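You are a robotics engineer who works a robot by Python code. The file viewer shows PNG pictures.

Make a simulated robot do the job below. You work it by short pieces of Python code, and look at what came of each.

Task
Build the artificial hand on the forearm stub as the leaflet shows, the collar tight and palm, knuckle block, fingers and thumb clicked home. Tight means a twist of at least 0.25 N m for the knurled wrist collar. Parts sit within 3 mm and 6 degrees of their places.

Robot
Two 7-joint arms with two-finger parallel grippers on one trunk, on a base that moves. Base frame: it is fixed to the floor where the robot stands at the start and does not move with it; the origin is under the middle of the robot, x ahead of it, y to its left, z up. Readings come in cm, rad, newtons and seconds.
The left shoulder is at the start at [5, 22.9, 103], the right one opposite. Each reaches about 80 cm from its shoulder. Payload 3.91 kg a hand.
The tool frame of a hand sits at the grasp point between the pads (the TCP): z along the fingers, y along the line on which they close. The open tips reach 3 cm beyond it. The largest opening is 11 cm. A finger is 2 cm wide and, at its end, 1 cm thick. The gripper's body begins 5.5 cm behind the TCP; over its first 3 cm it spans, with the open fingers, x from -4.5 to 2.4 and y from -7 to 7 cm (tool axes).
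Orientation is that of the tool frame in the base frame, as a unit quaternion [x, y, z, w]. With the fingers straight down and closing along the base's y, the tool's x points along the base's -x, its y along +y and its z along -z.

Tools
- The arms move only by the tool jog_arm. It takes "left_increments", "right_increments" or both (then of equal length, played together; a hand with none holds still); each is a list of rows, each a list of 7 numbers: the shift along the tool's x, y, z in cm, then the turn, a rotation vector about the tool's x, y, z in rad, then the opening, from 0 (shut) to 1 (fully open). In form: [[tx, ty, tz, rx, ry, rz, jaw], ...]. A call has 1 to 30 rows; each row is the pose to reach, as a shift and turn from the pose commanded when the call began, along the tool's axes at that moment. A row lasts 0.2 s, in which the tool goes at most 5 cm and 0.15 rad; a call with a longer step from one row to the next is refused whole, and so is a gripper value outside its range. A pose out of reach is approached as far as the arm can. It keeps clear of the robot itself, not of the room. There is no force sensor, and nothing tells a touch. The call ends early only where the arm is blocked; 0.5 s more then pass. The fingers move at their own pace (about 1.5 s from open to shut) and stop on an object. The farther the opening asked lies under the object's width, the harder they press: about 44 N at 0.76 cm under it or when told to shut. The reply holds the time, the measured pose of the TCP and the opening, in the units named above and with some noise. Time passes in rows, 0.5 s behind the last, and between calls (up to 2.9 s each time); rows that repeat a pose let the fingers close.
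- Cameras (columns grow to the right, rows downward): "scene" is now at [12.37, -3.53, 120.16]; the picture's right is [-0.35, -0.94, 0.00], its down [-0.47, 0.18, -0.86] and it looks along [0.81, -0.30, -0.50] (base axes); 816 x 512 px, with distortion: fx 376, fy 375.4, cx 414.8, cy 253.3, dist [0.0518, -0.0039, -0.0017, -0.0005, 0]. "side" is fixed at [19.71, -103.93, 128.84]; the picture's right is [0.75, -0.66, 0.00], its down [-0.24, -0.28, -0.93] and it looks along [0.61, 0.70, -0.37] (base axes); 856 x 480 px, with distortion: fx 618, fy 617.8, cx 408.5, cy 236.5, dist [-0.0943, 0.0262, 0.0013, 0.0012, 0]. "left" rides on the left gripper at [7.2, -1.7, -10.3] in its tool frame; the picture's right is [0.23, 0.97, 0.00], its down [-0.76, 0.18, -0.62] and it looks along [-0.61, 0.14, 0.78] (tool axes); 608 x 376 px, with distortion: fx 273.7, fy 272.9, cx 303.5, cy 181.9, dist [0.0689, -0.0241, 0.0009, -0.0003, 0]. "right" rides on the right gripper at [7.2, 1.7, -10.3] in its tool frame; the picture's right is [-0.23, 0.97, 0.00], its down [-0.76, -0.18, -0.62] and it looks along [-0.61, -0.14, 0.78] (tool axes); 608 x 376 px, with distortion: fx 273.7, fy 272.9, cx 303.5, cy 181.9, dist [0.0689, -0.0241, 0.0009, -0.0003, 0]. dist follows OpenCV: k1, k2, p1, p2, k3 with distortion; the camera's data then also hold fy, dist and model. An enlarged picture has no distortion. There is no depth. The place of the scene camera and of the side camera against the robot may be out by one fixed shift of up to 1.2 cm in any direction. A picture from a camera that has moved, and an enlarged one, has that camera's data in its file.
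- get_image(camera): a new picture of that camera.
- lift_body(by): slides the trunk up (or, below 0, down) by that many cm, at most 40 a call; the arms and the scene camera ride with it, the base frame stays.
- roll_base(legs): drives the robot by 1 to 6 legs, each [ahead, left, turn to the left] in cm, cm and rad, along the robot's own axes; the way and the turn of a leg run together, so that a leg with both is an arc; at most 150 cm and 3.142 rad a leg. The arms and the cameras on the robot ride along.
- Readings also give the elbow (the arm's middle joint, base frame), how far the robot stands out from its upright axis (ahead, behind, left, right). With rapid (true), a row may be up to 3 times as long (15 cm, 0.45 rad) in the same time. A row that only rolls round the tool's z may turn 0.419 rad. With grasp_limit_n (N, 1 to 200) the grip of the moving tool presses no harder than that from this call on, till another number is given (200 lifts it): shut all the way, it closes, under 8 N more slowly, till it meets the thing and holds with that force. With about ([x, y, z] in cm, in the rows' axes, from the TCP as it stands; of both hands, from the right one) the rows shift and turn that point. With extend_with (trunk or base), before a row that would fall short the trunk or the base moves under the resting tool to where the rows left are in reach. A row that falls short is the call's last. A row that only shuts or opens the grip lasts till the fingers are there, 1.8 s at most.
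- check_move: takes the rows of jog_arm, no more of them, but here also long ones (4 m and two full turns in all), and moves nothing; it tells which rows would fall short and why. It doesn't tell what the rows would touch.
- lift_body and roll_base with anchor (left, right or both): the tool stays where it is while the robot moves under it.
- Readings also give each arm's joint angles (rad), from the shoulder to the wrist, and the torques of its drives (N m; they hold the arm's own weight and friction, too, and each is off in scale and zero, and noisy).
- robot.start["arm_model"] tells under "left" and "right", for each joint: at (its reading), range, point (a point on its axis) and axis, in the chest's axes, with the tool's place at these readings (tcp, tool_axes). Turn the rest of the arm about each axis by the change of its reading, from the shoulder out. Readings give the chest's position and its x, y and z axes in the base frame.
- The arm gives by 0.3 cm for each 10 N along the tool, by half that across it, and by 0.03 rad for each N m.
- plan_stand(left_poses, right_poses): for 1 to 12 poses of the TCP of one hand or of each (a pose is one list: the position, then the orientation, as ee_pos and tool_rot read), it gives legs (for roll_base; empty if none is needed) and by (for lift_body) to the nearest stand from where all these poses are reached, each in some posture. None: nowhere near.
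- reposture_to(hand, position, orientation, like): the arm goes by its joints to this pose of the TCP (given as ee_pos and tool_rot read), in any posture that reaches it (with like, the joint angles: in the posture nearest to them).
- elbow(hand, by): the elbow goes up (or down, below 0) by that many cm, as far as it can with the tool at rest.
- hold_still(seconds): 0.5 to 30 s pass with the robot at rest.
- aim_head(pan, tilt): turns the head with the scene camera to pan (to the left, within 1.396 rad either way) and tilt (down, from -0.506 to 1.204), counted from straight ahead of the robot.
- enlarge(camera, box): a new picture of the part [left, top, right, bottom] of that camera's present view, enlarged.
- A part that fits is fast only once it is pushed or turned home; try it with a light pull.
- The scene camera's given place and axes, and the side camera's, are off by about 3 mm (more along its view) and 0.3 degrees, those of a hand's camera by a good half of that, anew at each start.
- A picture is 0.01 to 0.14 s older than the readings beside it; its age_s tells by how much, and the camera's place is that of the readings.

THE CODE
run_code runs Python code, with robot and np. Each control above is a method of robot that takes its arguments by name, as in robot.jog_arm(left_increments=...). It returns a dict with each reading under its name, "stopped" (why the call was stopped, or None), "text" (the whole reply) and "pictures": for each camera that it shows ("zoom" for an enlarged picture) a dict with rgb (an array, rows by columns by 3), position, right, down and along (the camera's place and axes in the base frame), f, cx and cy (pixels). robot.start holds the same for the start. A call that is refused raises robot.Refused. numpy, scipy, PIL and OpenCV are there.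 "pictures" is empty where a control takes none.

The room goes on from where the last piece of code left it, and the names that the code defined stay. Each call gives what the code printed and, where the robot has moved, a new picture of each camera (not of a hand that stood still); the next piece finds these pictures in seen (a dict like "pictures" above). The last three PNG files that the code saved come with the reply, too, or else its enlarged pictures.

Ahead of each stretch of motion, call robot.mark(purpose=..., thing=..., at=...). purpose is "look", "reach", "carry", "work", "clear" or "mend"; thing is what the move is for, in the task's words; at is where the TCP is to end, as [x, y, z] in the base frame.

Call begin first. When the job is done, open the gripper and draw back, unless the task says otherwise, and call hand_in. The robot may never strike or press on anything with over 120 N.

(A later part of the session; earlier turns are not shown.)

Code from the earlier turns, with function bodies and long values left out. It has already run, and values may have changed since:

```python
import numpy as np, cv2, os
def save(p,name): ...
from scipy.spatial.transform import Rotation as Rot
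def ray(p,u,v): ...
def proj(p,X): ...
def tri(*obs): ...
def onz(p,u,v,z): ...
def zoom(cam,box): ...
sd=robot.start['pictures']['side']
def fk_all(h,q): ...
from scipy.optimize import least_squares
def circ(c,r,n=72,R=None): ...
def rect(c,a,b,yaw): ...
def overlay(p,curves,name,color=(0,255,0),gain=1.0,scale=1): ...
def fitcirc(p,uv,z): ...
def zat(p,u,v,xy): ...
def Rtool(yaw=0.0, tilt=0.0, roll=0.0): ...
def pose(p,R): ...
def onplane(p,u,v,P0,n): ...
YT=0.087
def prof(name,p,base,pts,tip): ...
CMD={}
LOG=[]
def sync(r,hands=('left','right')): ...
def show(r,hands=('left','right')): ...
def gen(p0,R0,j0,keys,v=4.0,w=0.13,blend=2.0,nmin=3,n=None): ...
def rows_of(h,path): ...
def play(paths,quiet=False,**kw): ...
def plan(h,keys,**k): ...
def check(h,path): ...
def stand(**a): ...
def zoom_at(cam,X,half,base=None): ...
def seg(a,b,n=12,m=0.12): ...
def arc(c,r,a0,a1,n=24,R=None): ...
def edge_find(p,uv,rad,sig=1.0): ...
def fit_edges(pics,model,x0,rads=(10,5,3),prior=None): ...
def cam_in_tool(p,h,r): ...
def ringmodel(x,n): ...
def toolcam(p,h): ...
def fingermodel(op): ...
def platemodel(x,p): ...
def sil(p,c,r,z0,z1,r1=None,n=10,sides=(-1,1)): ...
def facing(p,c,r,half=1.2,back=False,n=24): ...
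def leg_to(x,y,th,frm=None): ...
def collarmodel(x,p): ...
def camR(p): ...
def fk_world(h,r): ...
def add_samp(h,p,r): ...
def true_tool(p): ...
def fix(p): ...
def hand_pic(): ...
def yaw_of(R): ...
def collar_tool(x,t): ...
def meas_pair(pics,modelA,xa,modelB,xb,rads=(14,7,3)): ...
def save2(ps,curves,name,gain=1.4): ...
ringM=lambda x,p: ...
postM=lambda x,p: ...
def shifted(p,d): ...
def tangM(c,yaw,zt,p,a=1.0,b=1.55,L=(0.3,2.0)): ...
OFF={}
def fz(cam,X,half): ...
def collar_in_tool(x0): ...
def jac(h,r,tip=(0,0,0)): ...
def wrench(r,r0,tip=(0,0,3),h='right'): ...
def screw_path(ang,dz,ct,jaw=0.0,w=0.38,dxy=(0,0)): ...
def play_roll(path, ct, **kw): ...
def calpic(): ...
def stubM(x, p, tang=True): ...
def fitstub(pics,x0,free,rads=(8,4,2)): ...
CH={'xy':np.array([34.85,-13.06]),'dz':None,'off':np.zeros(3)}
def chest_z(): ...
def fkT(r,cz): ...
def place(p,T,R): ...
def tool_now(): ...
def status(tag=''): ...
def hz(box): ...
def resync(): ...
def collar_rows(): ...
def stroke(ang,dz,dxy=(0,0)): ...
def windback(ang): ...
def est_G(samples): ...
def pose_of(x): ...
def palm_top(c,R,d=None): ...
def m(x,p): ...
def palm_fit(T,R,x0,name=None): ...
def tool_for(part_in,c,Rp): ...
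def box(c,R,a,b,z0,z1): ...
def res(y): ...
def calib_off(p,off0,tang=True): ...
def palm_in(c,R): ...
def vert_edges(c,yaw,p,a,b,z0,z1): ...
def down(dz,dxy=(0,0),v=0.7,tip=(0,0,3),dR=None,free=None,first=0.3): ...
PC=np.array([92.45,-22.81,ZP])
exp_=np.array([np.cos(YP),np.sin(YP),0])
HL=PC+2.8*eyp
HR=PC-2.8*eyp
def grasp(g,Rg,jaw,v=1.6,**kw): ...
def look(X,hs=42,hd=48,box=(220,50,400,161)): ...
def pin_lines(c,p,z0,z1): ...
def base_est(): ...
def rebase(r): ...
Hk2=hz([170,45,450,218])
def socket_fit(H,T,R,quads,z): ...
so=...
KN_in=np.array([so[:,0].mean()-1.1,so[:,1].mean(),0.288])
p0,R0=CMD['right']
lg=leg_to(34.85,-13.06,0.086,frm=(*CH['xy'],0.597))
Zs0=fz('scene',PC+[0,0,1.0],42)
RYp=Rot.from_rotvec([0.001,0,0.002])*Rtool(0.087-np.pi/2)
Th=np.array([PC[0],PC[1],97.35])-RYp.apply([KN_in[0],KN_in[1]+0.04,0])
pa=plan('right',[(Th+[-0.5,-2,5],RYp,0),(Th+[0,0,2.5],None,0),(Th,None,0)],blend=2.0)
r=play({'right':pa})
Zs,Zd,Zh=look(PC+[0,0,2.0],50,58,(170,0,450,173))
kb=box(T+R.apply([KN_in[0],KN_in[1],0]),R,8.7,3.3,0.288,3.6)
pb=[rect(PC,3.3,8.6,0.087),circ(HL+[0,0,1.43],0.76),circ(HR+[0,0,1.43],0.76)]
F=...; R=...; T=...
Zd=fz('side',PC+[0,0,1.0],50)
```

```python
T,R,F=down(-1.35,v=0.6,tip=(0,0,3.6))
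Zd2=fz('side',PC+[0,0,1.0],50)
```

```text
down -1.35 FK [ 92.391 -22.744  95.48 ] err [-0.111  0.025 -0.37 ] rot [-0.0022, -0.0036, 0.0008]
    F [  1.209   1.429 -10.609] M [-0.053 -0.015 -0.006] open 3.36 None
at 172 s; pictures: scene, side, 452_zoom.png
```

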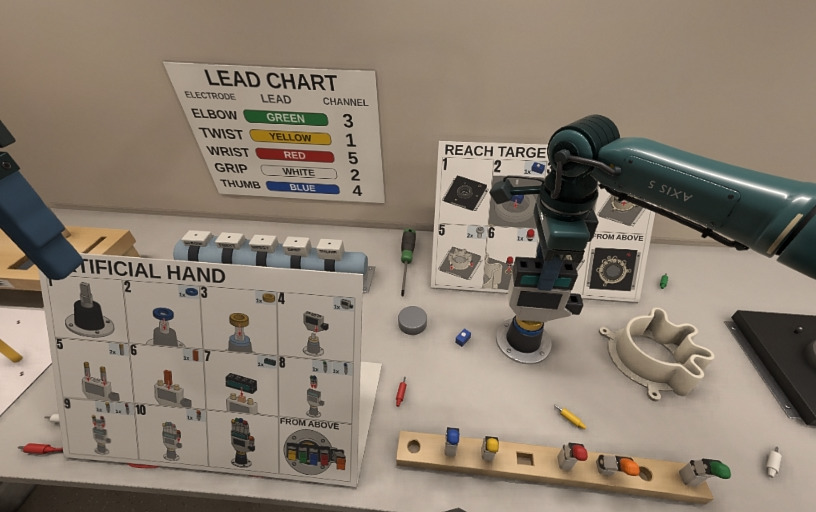

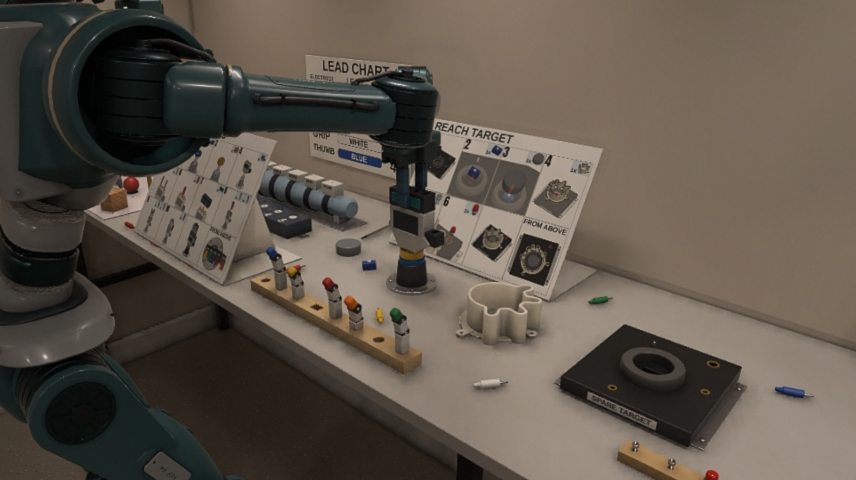

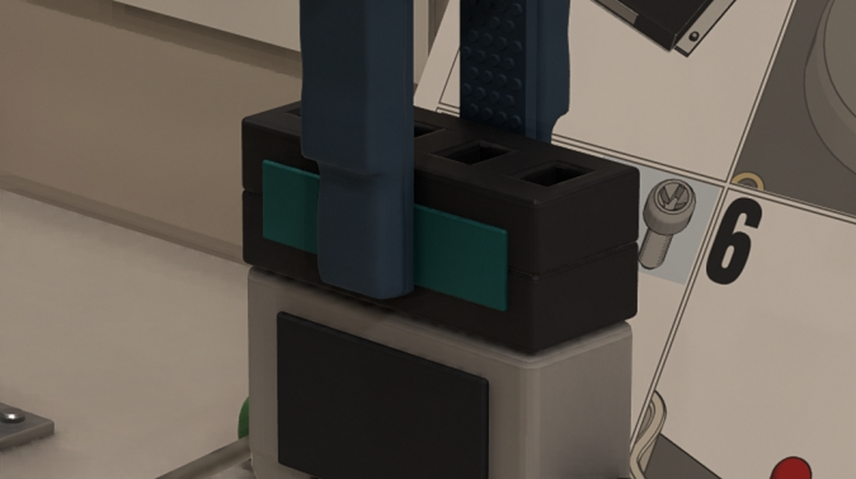

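```python
robot.mark(purpose='clear',thing='knuckle block',at=[92.4,-22.8,100])
p0,R0=CMD['right'];p0=p0+[0,0,-0.5]
r=play({'right':[(p0,R0,0.0),(p0,R0,0.48)]},quiet=True);T,R=status()
Hk3=hz([170,45,450,218]);Tk3=T
def RA(th,yaw=YT,phi=0.): return Rot.from_euler('z',yaw)*Rot.from_euler('x',phi)*Rot.from_euler('y',-th)*Rot.from_euler('z',-np.pi/2)*Rot.from_quat([0,1,0,0])
ZR=78.13
RACK={'blue':[69.9,-11.71],'yellow':[70.38,-16.88],'red':[71.29,-27.24],'thumb':[71.74,-32.42],'green':[72.62,-42.79]}
FG={'blue':dict(top=3.55,h1=3.8,h2=(-0.70,6.4),tip=(-1.98,8.11)),'green':dict(top=3.25,h1=3.5,h2=(-0.64,5.88),tip=(-1.95,7.6)),
    'red':dict(top=3.15,h1=3.42,h2=(-0.61,5.73),tip=(-1.77,7.26)),'yellow':dict(top=2.42,h1=2.68,h2=(-0.50,4.54),tip=(-1.36,5.65))}
TH=np.radians(22)
def grip_pose(name,base,yaw=YT,dy=0.):
    g=FG[name];n=np.array([np.cos(TH),np.sin(TH)]);s=np.array([-np.sin(TH),np.cos(TH)])
    ze=g['top']-0.3;f=np.array([-0.82,ze]);nb=np.array(g['h2'])@n+0.8;nc=(nb+f@n)/2
    q=nc*n+(f@s+3)*s
    return np.array(base)+Rot.from_euler('z',yaw).apply([q[0],dy,q[1]]),RA(TH,yaw)
g,Rg=grip_pose('blue',[*RACK['blue'],ZR]);ax=Rg.apply([0,0,1]);print(g,ax)
robot.mark(purpose='reach',thing='blue finger',at=[float(v) for v in g])
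pa=plan('right',[(p0+[0,0,5],None,0.48),([74,-14.5,99],RA(0.25),0.36),(g-9.5*ax,Rg,0.35),(g-2.0*ax,Rg,0.35)],blend=3)
check('right',pa)
r=play({'right':pa});T,R=status()
Hf=hz([200,60,420,196]);Zd=fz('side',[*RACK['blue'],82.5],50)
```

```text
FK [ 92.44  -22.726  95.605] err [-0.062  0.043  0.255] rot [-0.0001, -0.0031, 0.0005]
[ 68.929 -11.795  84.553] [ 0.373  0.033 -0.927]
right 13 rows: every row is in reach
t 175.4 stopped None base [34.98, -13.15, 0.09] chest [34.82, -13.23, 119.18]
right [ 68.06 -11.94  86.28] open 3.79 err [-0.123 -0.08  -0.128] rot [ 0.005 -0.002 -0.001]
   q [ 1.237  0.311 -1.84   2.114 -2.405  1.555  0.34 ] tau [10.09 -0.01  5.24  2.28 -0.46 -0.05  0.05] elbow [70.89, -40.56, 109.01]
 FK [ 68.005 -11.962  86.381] err [-0.178 -0.103 -0.026] rot [0.0033, -0.0002, -0.0002]
at 175 s; pictures: scene, right, side, 457_zoom.png, 462_zoom.png, 464_zoom.png
```

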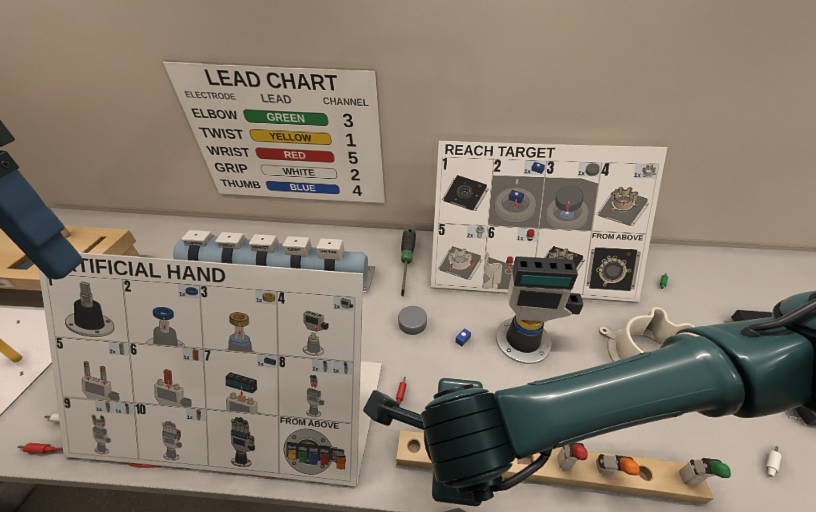

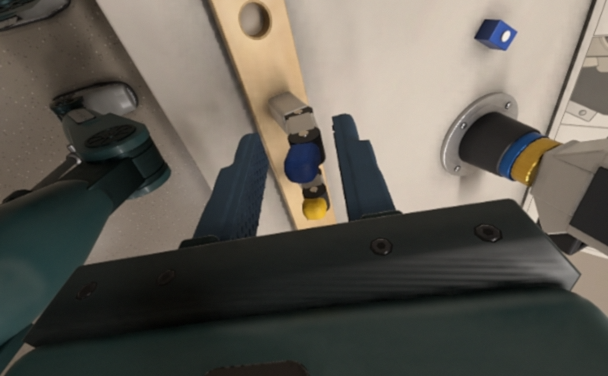

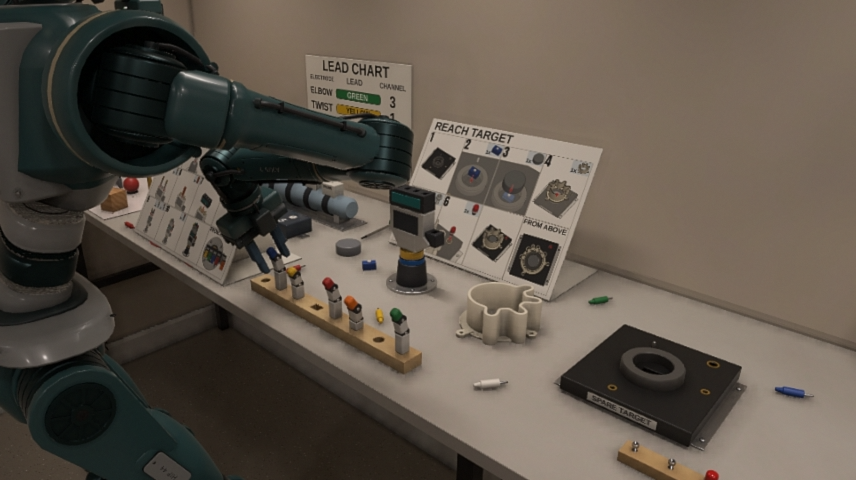

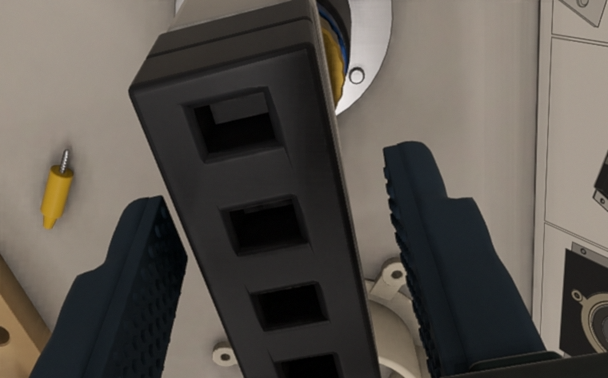

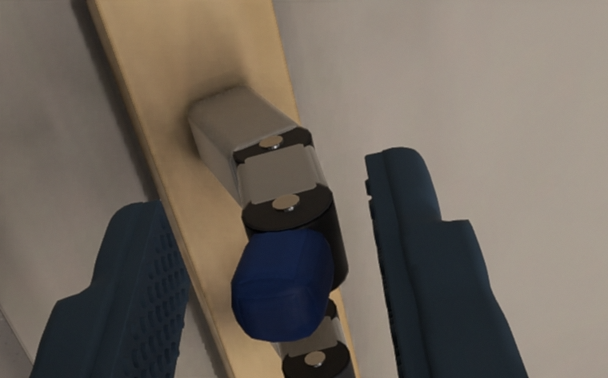

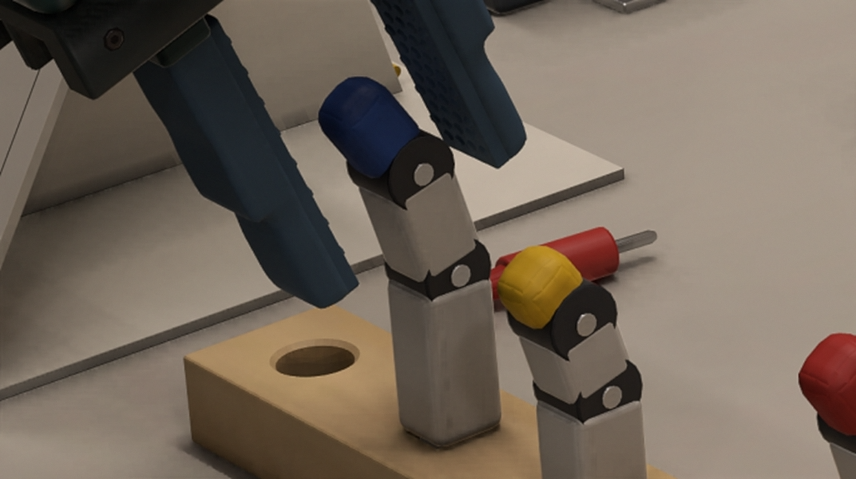

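```python
RX90=Rot.from_euler('x',np.pi/2).as_matrix()
def finger_model(name,c,R,peg=False):
    g=FG[name];cs=box(np.zeros(3),Rot.identity(),1.65,1.6,0.0,g['top'])
    for s in (-1,1):
        cs+=[circ([0,s*0.86,g['h1']],0.24,16,RX90),circ([g['h2'][0],s*0.86,g['h2'][1]],0.24,16,RX90),circ([g['h2'][0],s*0.8,g['h2'][1]],0.8,24,RX90)]
    if peg: cs+=box(np.zeros(3),Rot.identity(),1.2,0.8,-1.4,0)
    return [c+R.apply(k) for k in cs]
def screws(name,side):
    g=FG[name];return np.array([[0,side*0.86,g['h1']],[g['h2'][0],side*0.86,g['h2'][1]]])
def fit_finger(name,c0,R0,obs,prior=(0.3,0.3,0.15,0.03,0.03,0.03)):
    """obs: list of (picture, point in the finger's frame, u, v)"""
    def res(x):
        c=c0+x[:3];R=Rot.from_rotvec(x[3:])*R0
        o=[(proj(p,c+R.apply(P))[0]-[u,v])*np.linalg.norm(c-p['position'])/p['f']/0.025 for p,P,u,v in obs]
        return np.r_[np.concatenate(o),x/np.array(prior)]
    f=least_squares(res,np.zeros(6));print('fit',f.x,'res',f.fun[:-6])
    return c0+f.x[:3],Rot.from_rotvec(f.x[3:])*R0
RT=Rot.from_euler('z',YT)
cb=np.array([*RACK['blue'],ZR])
sp,sm=screws('blue',1),screws('blue',-1)
c1,R1=fit_finger('blue',cb,RT,[(Hf,sp[0],271,142),(Hf,sp[1],286,202),(Zd,sm[0],461,275),(Zd,sm[1],424,175)],prior=(0.3,0.3,0.15,0.005,0.005,0.01))
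save2([Hf,Zd],[finger_model('blue',c1,R1)]*2,'o1.png',gain=1.5)
for z in (95.15,95.3):
  for q in [[(183,103),(268,86),(286,146),(203,163)],[(220,210),(297,193),(311,241),(236,256)],[(249,295),(319,281),(331,319),(263,332)]]:
    Q=np.array([onz(Hk3,u,v,z) for u,v in q]);print(z,Q.mean(0),Q.mean(0)-PC,[float(np.linalg.norm(Q[i]-Q[i-1]).round(2)) for i in range(4)])
for u,v in [(557,174),(473,154)]: print(onplane(Zd2,u,v,PC,exp_))
```

```text
fit [ 0.05  -0.07   0.142 -0.001 -0.002  0.017] res [ 0.817  0.381  1.126 -0.139 -1.262  1.22  -0.912  0.224]
95.15 [ 92.14  -19.496  95.15 ] [-0.31   3.314  3.35 ] [1.19, 1.56, 1.17, 1.62]
95.15 [ 92.355 -21.692  95.15 ] [-0.095  1.118  3.35 ] [1.15, 1.6, 1.17, 1.64]
95.15 [ 92.557 -23.914  95.15 ] [ 0.107 -1.104  3.35 ] [1.15, 1.61, 1.15, 1.64]
95.3 [ 92.163 -19.436  95.3  ] [-0.287  3.374  3.5  ] [1.18, 1.54, 1.15, 1.6]
95.3 [ 92.374 -21.601  95.3  ] [-0.076  1.209  3.5  ] [1.14, 1.57, 1.15, 1.61]
95.3 [ 92.573 -23.791  95.3  ] [ 0.123 -0.981  3.5  ] [1.13, 1.58, 1.13, 1.61]
[ 92.741 -26.353  95.236]
[ 92.542 -23.924  95.144]
at 175 s; pictures: o1.png
```

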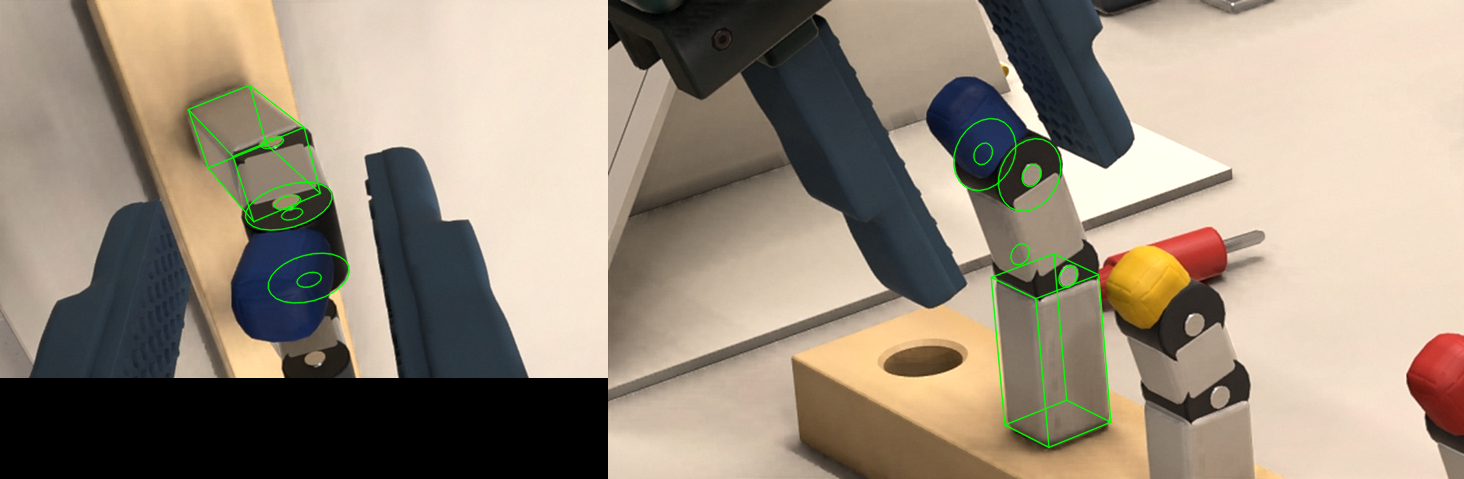

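```python
YK=0.092;KC=np.array([92.456,-22.80,95.15]);eyk=np.array([-np.sin(YK),np.cos(YK),0])
SOCK={n:KC+k*2.21*eyk for n,k in (('yellow',1.5),('green',0.5),('blue',-0.5),('red',-1.5))}
g,Rg=grip_pose('blue',c1,YT+0.005)
robot.mark(purpose='reach',thing='blue finger',at=[float(v) for v in g])
T,R=grasp(g,Rot.from_rotvec([-0.003,0,0])*Rg,0.3,v=1.0,grasp_limit_n=35)
Hf=hz([200,60,420,196]);Zd=fz('side',[*RACK['blue'],82.5],50)
print(wrench(LOG[-1],LOG[-2]))
save2([Hf,Zd],[finger_model('blue',c1,R1)]*2,'o1.png',gain=1.5)
```

```text
grasp FK [ 68.999 -11.824  84.893] err [-0.105 -0.026  0.179] rot [0.0003, 0.0086, -0.0004]
   open 1.99 None
[-2.823 -0.654 -0.075  0.045 -0.076 -0.022]
at 177 s; pictures: scene, right, side, o1.png
```

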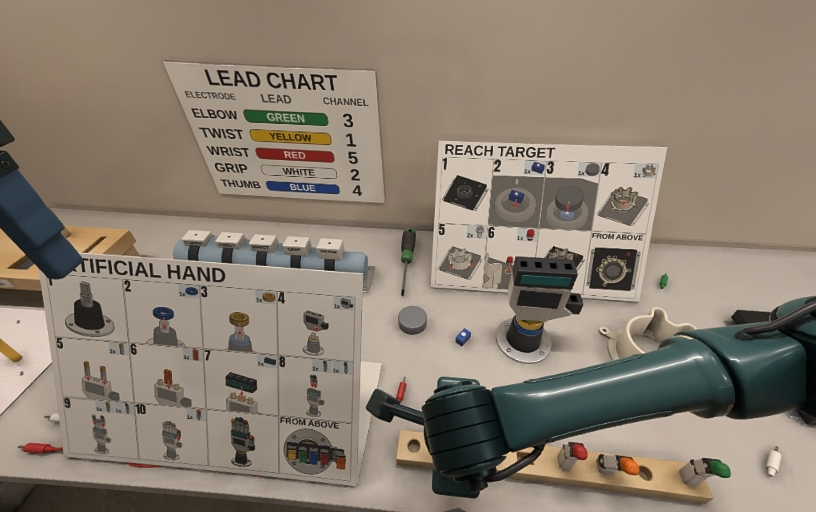

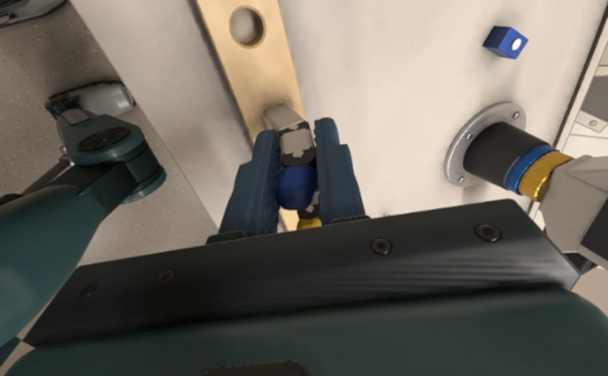

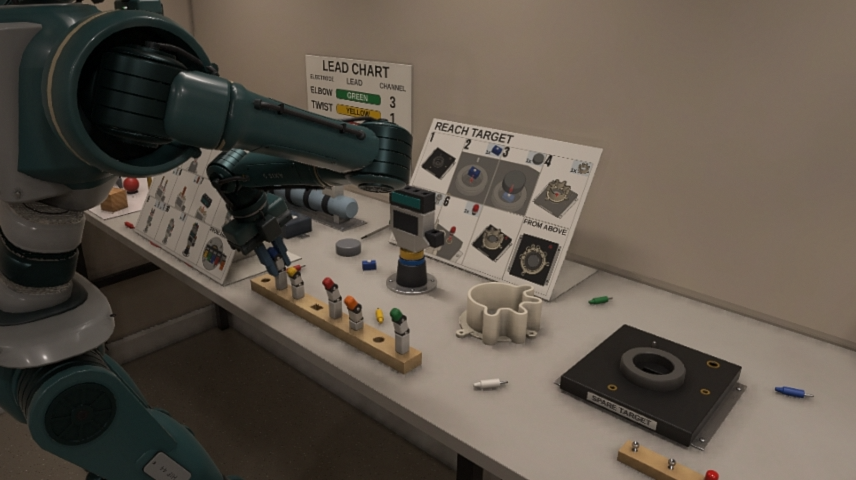

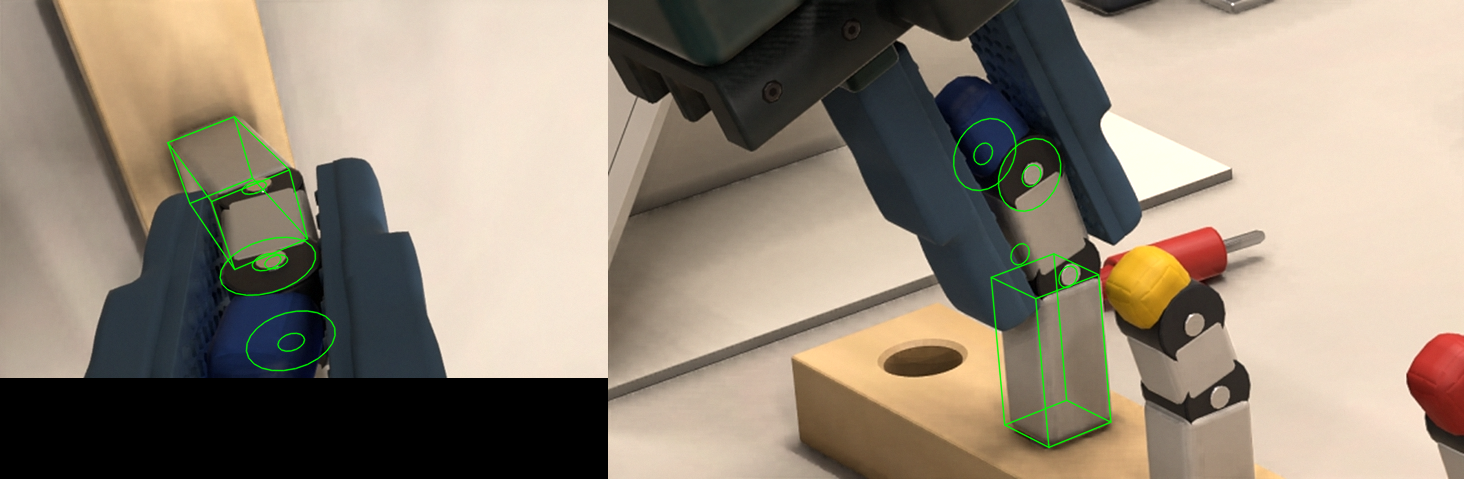

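```python
T,R=tool_now()
FIN=(R.inv().apply(c1-T),R.inv()*Rot.from_euler('z',YT+0.005))
RKn=Rot.from_euler('z',YK)
def carry_finger(name,FIN,h=2.2):
    Th,Rd=tool_for(FIN,SOCK[name]+[0,0,h],RKn)
    robot.mark(purpose='carry',thing=name+' finger',at=[float(Th[0]),float(Th[1]),float(Th[2]-h)])
    p0,R0=CMD['right']
    top=Th+[0,0,2.2]
    pa=plan('right',[(p0+[0,0,4.5],None,0),(p0+[2,0,12],None,0),(top+[-6,0,1],Rd,0),(top,Rd,0),(Th,Rd,0)],blend=2.0)
    check('right',pa)
    r=play({'right':pa});return status()
T,R=carry_finger('blue',FIN);FREE=LOG[-1]
def sock_model(): return [rect(s,1.58,1.17,YK) for s in SOCK.values()]
def look_finger(name,FIN,up=3.0):
    T,R=tool_now();c=T+R.apply(FIN[0]);Rf=R*FIN[1]
    Zs,Zd,Zh=look(SOCK[name]+[0,0,up],45,55,(190,50,410,186))
    save2([Zs,Zd],[finger_model(name,c,Rf,True)+sock_model()]*2,'o1.png',gain=1.6)
    overlay(Zh,finger_model(name,c,Rf,True)+sock_model(),'o2.png',gain=1.6)
    save2([Zs,Zd],[[],[]],'o3.png',gain=1.6)
    print('model offset',c+Rf.apply([0,0,-1.4])-SOCK[name],(Rf*RKn.inv()).as_rotvec())
    return Zs,Zd,Zh,c,Rf
Zs,Zd,Zh,c,Rf=look_finger('blue',FIN)
```

```text
right 13 rows: every row is in reach
t 180.3 stopped None base [34.98, -13.15, 0.09] chest [34.9, -13.16, 119.75]
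right [ 91.57 -24.02 104.24] open 1.94 err [-0.036 -0.076  0.269] rot [ 0.004 -0.008 -0.001]
   q [ 1.541  0.651 -1.468  1.662 -1.909  1.452 -0.56 ] tau [13.6   0.21  6.42 -0.34 -0.46 -0.41  0.03] elbow [69.05, -50.6, 119.4]
 FK [ 91.617 -23.982 104.239] err [ 0.01  -0.038  0.268] rot [0.0024, -0.0063, 0.0011]
model offset [ 0.061 -0.017  1.074] [ 0.002 -0.006  0.001]
at 180 s; pictures: scene, right, side, o1.png, o2.png, o3.png
```

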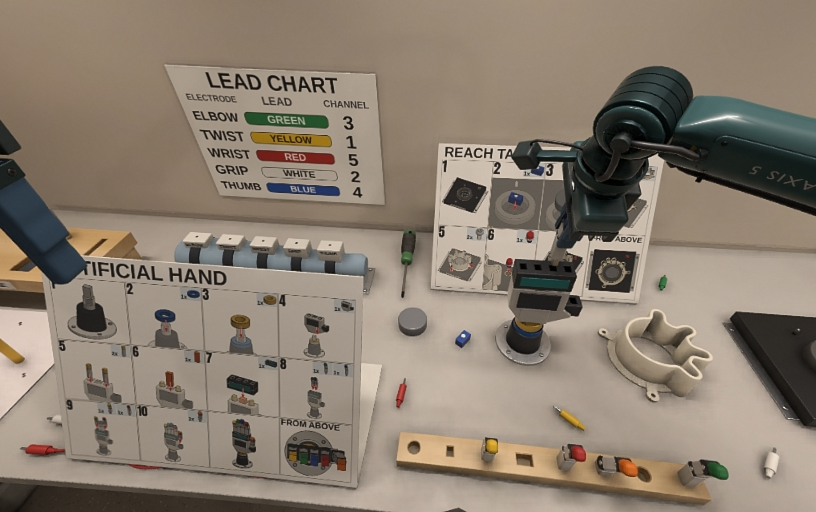

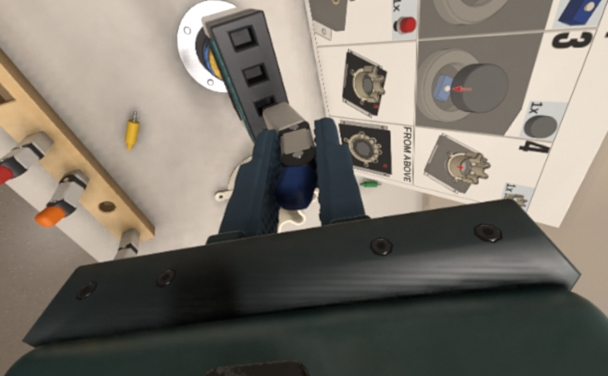

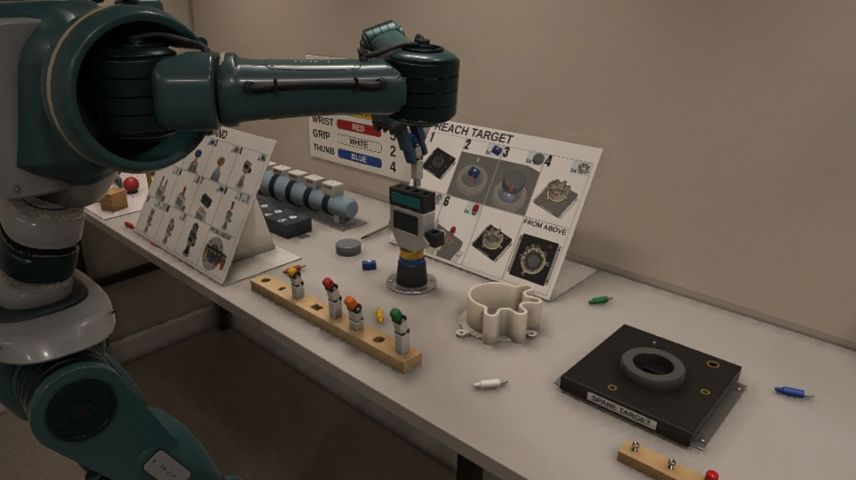

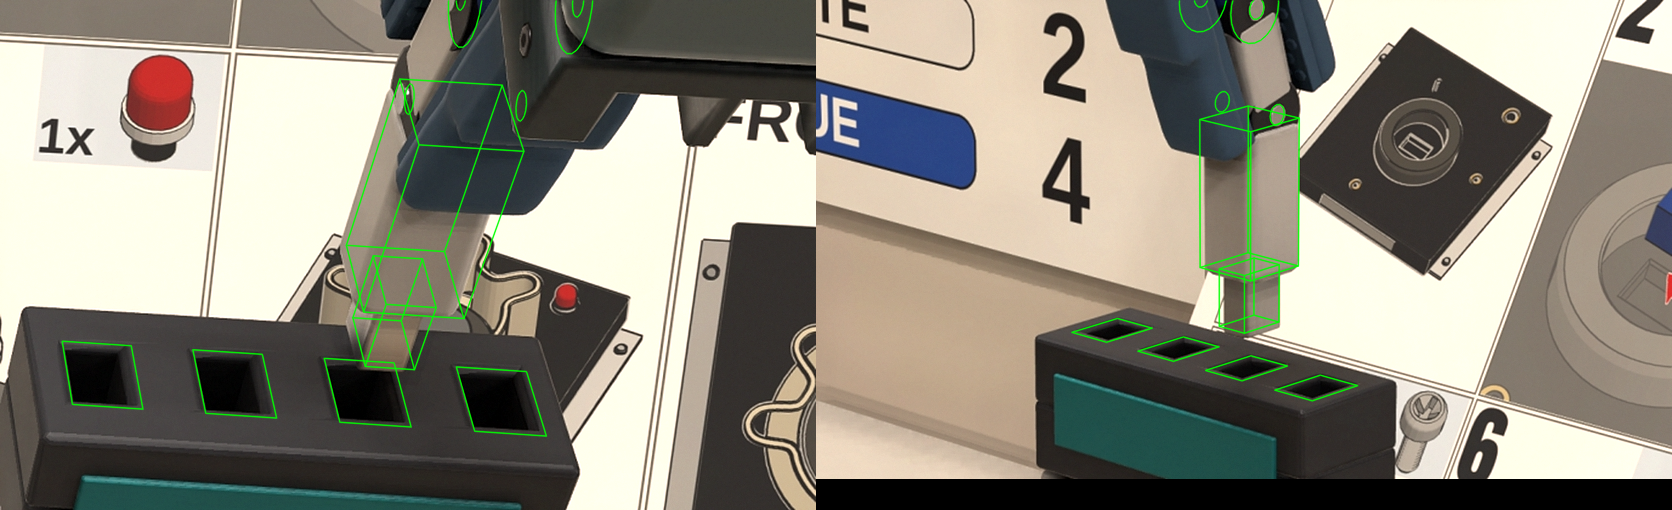

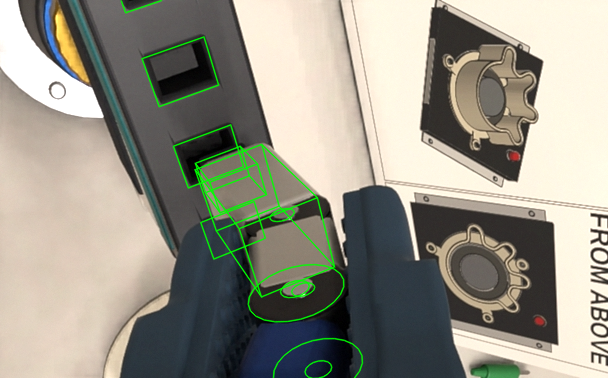

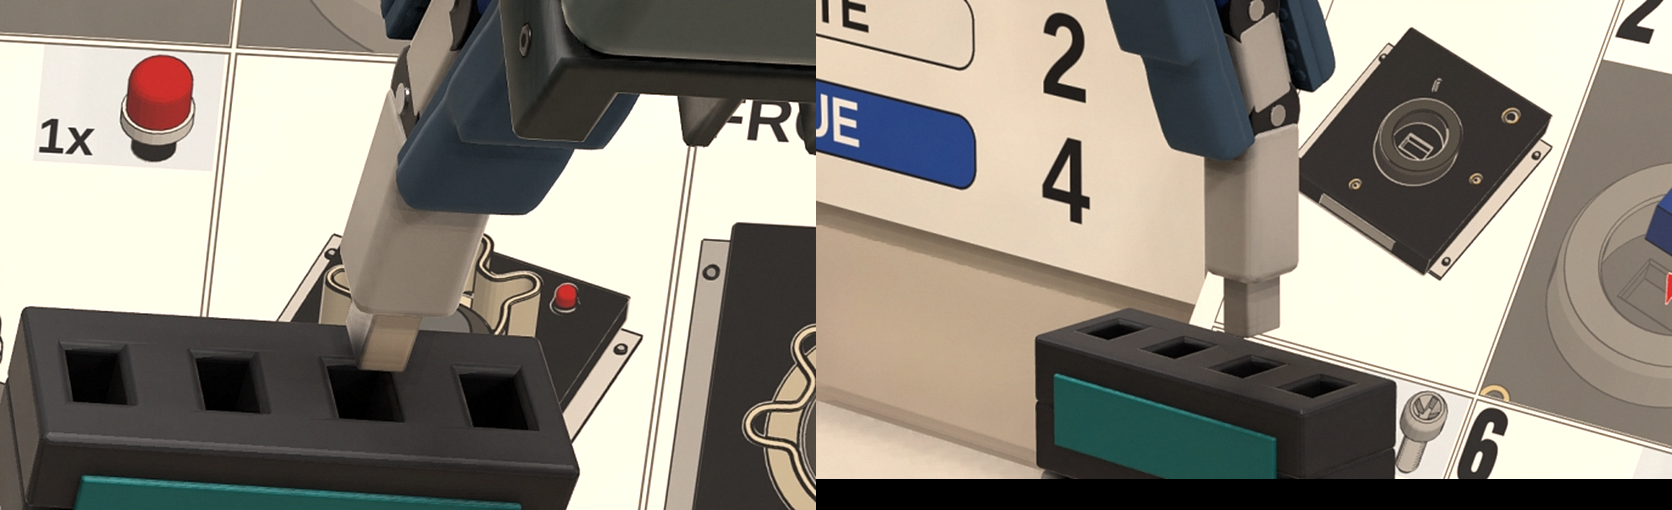

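```python
def seat_finger(name,FIN,corr,drot=(0,0,0),push=0.75):
    T,R=tool_now();tipT=FIN[0]+FIN[1].apply([0,0,-1.4]);arm=R.apply(tipT);h=(T+arm)[2]-SOCK[name][2]
    d=np.array(corr)-np.cross(drot,arm)[:2]
    dR=Rot.from_rotvec(drot) if np.any(drot) else None
    T,R,F=down(h+0.55,d,v=0.55,tip=tipT,dR=dR)
    depth=SOCK[name][2]-(T+R.apply(tipT))[2];print('   depth',depth,'tip',T+R.apply(tipT)-SOCK[name])
    if F[2]>6 or depth<0.3: return False
    robot.mark(purpose='work',thing=name+' finger',at=[float(T[0]),float(T[1]),float(T[2]-1.4+depth)])
    e0=T[2]-CMD['right'][0][2]
    T,R,F=down(1.4-depth+push,v=0.5,tip=tipT);print('   depth',SOCK[name][2]-(T+R.apply(tipT))[2])
    return e0,tipT
res1=seat_finger('blue',FIN,(-0.135,0.04),(0,0.012,0))
Zd=fz('side',SOCK['blue']+[0,0,2.5],55)
```

```text
down 1.62 FK [ 91.557 -23.888 102.673] err [-0.011  0.016  0.326] rot [-0.0049, -0.0086, -0.0009]
    F [ 1.088 -1.982  1.801] M [ 0.034 -0.001  0.041] open 1.98 None
   depth 0.5013305650325321 tip [-0.077  0.016 -0.501]
down 1.65 FK [ 91.643 -23.867 102.044] err [0.076 0.037 1.346] rot [-0.0071, -0.0195, -0.0028]
    F [-0.834 -3.969 18.513] M [-0.013  0.04  -0.047] open 1.98 None
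   depth 1.11913085963657
at 183 s; pictures: scene, right, side, 492_zoom.png
```

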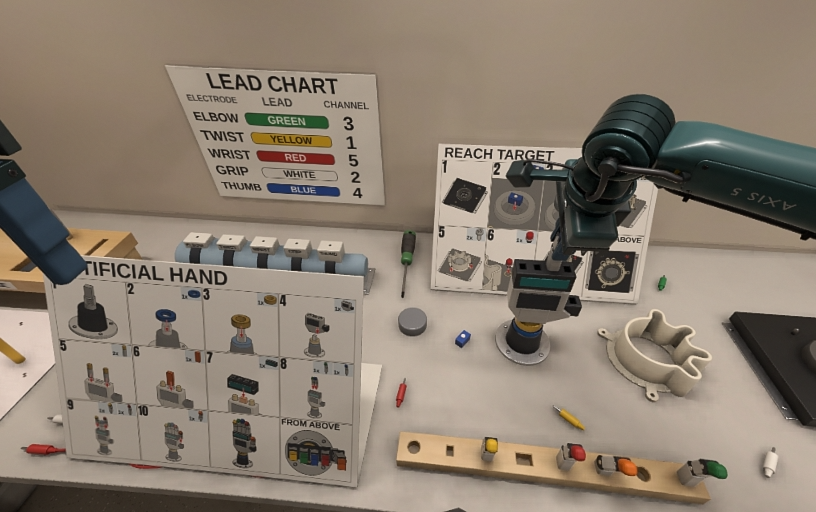

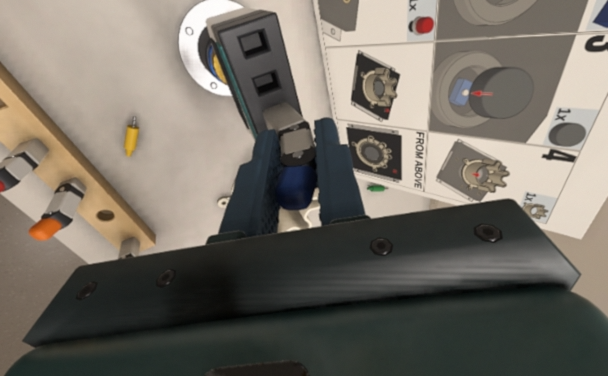

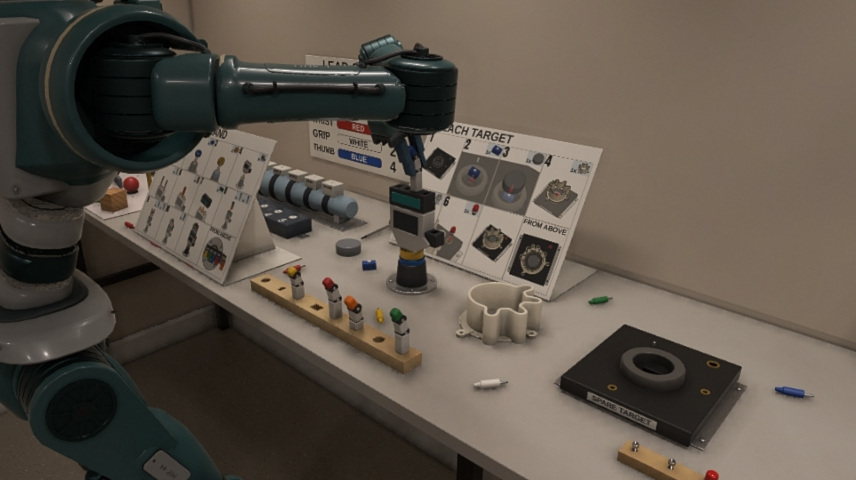

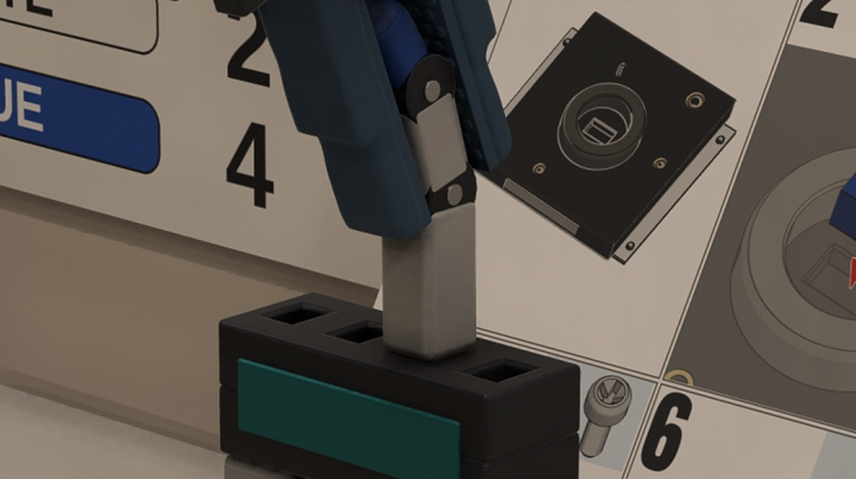

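```python
tipT=res1[1]
T,R,F=down(-1.4,v=0.6,tip=tipT)
Zd2=fz('side',SOCK['blue']+[0,0,2.5],55)
sm=screws('blue',-1)
for Z in (Zd,Zd2): overlay(Z,finger_model('blue',SOCK['blue'],RKn),'o1.png' if Z is Zd else 'o2.png',gain=1.6)
print(proj(Zd2,SOCK['blue']+RKn.apply(sm)))
```

```text
down -1.40 FK [ 91.591 -23.945 102.072] err [ 0.023 -0.041 -0.026] rot [-0.0045, -0.003, -0.0017]
    F [ 1.628 -0.498 -6.495] M [-0.052  0.008 -0.054] open 1.98 None
[[458.083 202.93 ]
 [438.188  98.876]]
at 184 s; pictures: scene, side, o1.png, o2.png
```

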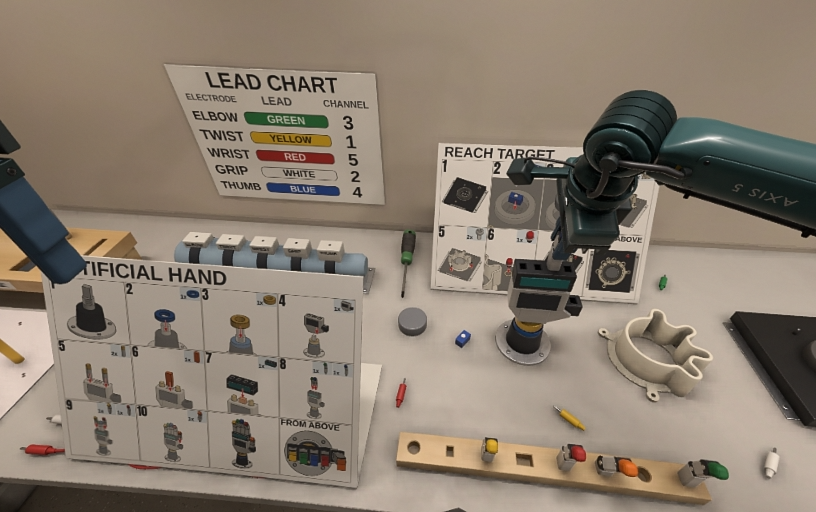

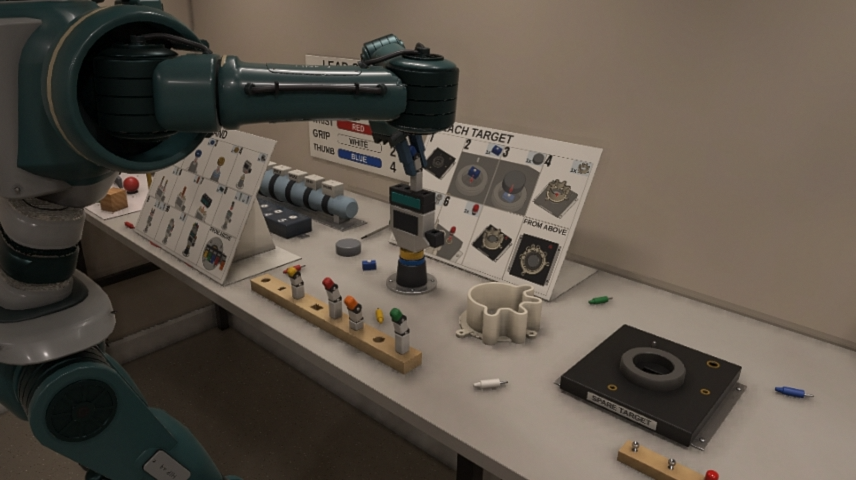

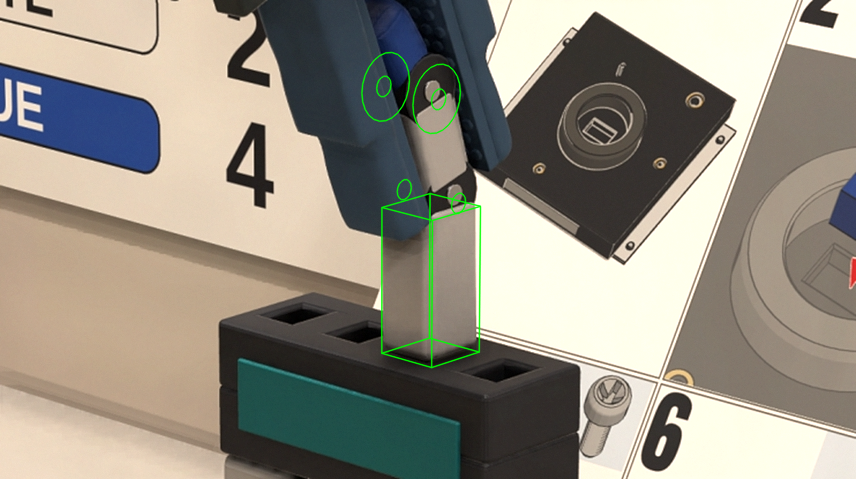

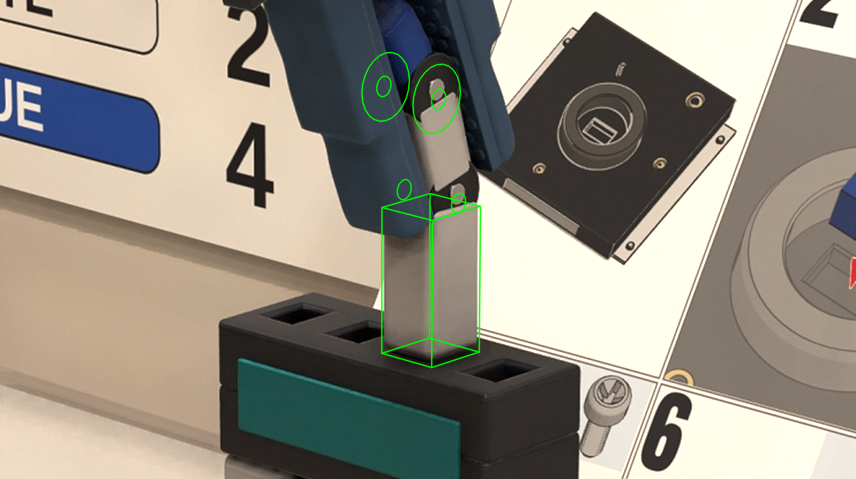

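```python
def screw_px(Z,uv0,rad=9):
    g=Z['rgb'].astype(float).mean(2);u,v=int(uv0[0]),int(uv0[1]);w=g[v-rad:v+rad+1,u-rad:u+rad+1]
    return w
def zb(name): return shifted(zoom('side',[int(v) for v in (lambda uv:[uv[0]-26,uv[1]-22,uv[0]+26,uv[1]+8])(proj(shifted(sd,OFF['side']),SOCK[name])[0])]),OFF['side'])
B0=zb('blue')
T,R,F=down(2.0,(0.06,0.04),v=0.6,tip=tipT,dR=Rot.from_rotvec([0.004,0.016,0]),first=1.0)
B1=zb('blue')
save2([B0,B1],[[rect(SOCK['blue'],1.65,1.6,YK)]]*2,'o1.png',gain=1.8)
```

```text
down 2.00 FK [ 91.758 -23.953 102.02 ] err [ 0.131 -0.089  1.922] rot [-0.0019, -0.0244, 0.0002]
    F [-1.788 -5.305 25.395] M [-0.001  0.046 -0.002] open 1.99 None
at 186 s; pictures: scene, side, o1.png
```

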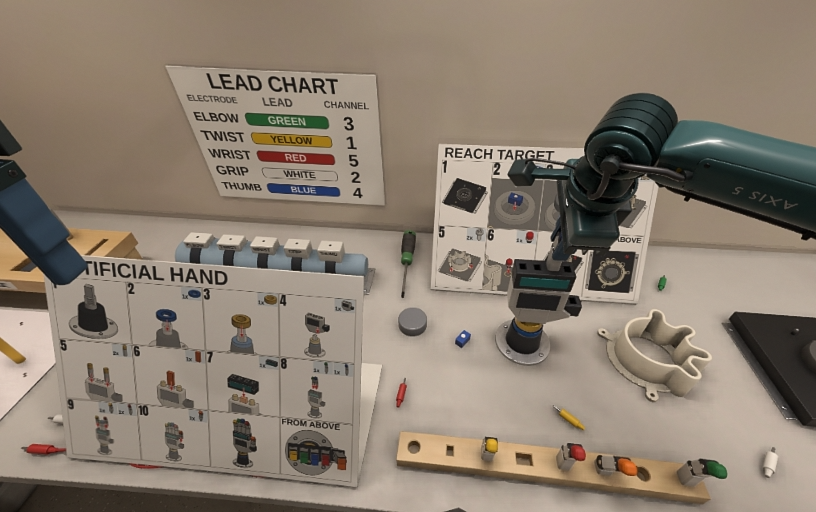

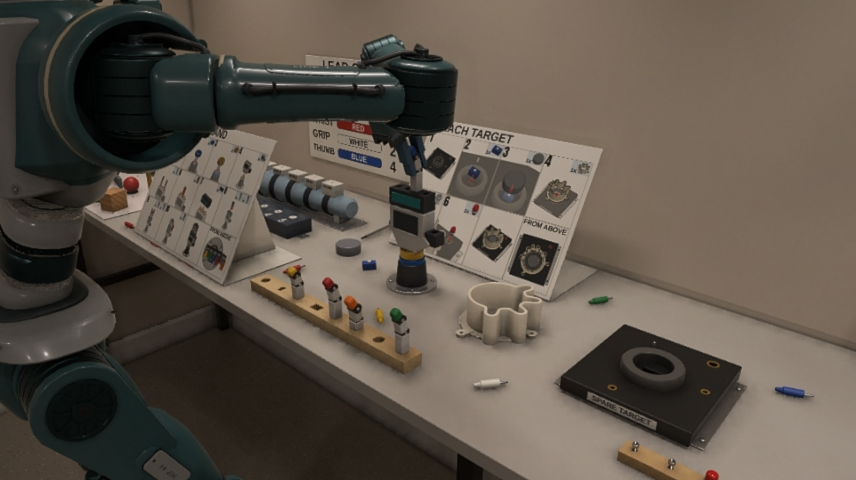

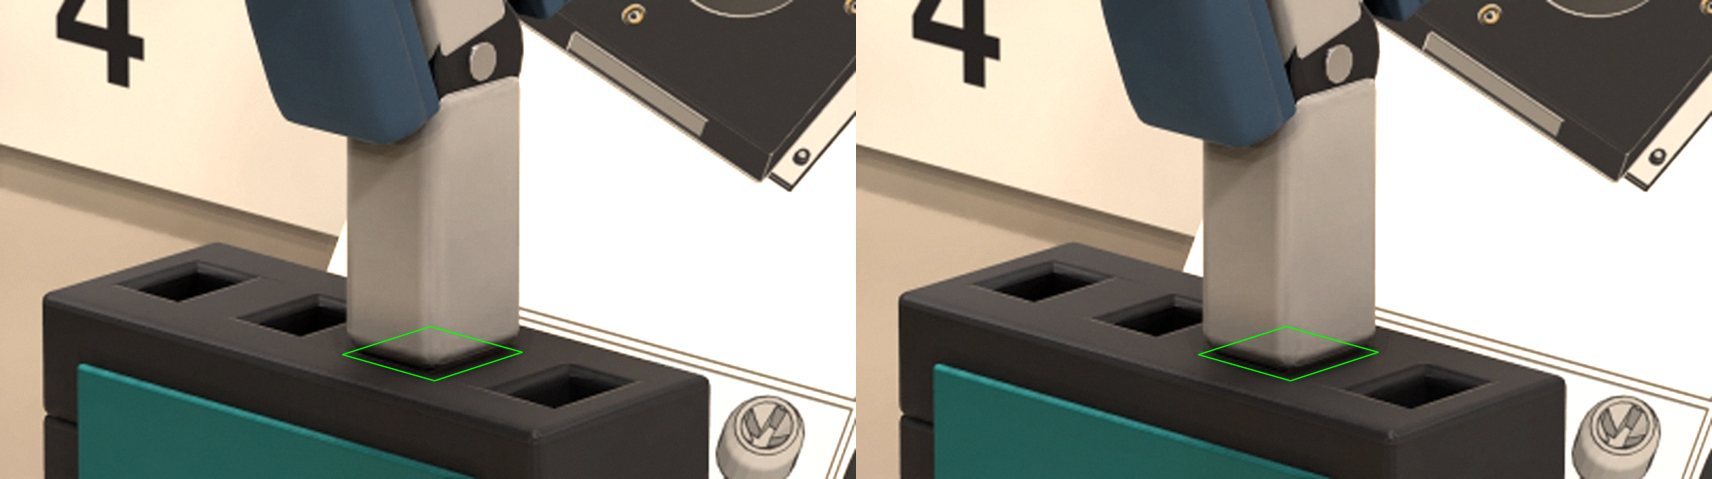

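```python
T,R,F=down(-2.15,(-0.06,-0.04),v=0.7,tip=tipT,dR=Rot.from_rotvec([-0.004,-0.016,0]),first=1.0)
B2=zb('blue')
def shift_between(a,b,box):
    l,t,r_,bt=box;A_=cv2.cvtColor(a['rgb'],cv2.COLOR_RGB2GRAY).astype(np.float32);B_=cv2.cvtColor(b['rgb'],cv2.COLOR_RGB2GRAY).astype(np.float32)
    m=cv2.matchTemplate(cv2.resize(B_[t-15:bt+15,l-15:r_+15],None,fx=4,fy=4),cv2.resize(A_[t:bt,l:r_],None,fx=4,fy=4),cv2.TM_CCOEFF_NORMED)
    j,i=np.unravel_index(m.argmax(),m.shape);return (i/4-15,j/4-15,float(m.max()))
for X in (B1,B2): print(shift_between(B0,X,(460,35,505,105)),shift_between(B0,X,(360,320,510,365)))
save2([B1,B2],[[],[]],'o1.png',gain=1.8)
```

```text
down -2.15 FK [ 91.57  -23.797 102.093] err [ 0.003  0.107 -0.155] rot [-0.0099, 0.0056, -0.0011]
    F [ 0.195 -2.535 -8.382] M [0.055 0.035 0.111] open 1.98 None
(np.float64(0.25), np.float64(2.5), 0.9966349005699158) (np.float64(0.25), np.float64(1.25), 0.9973672032356262)
(np.float64(2.0), np.float64(-4.75), 0.9956963062286377) (np.float64(0.25), np.float64(-3.75), 0.9940059185028076)
at 187 s; pictures: scene, side, o1.png
```

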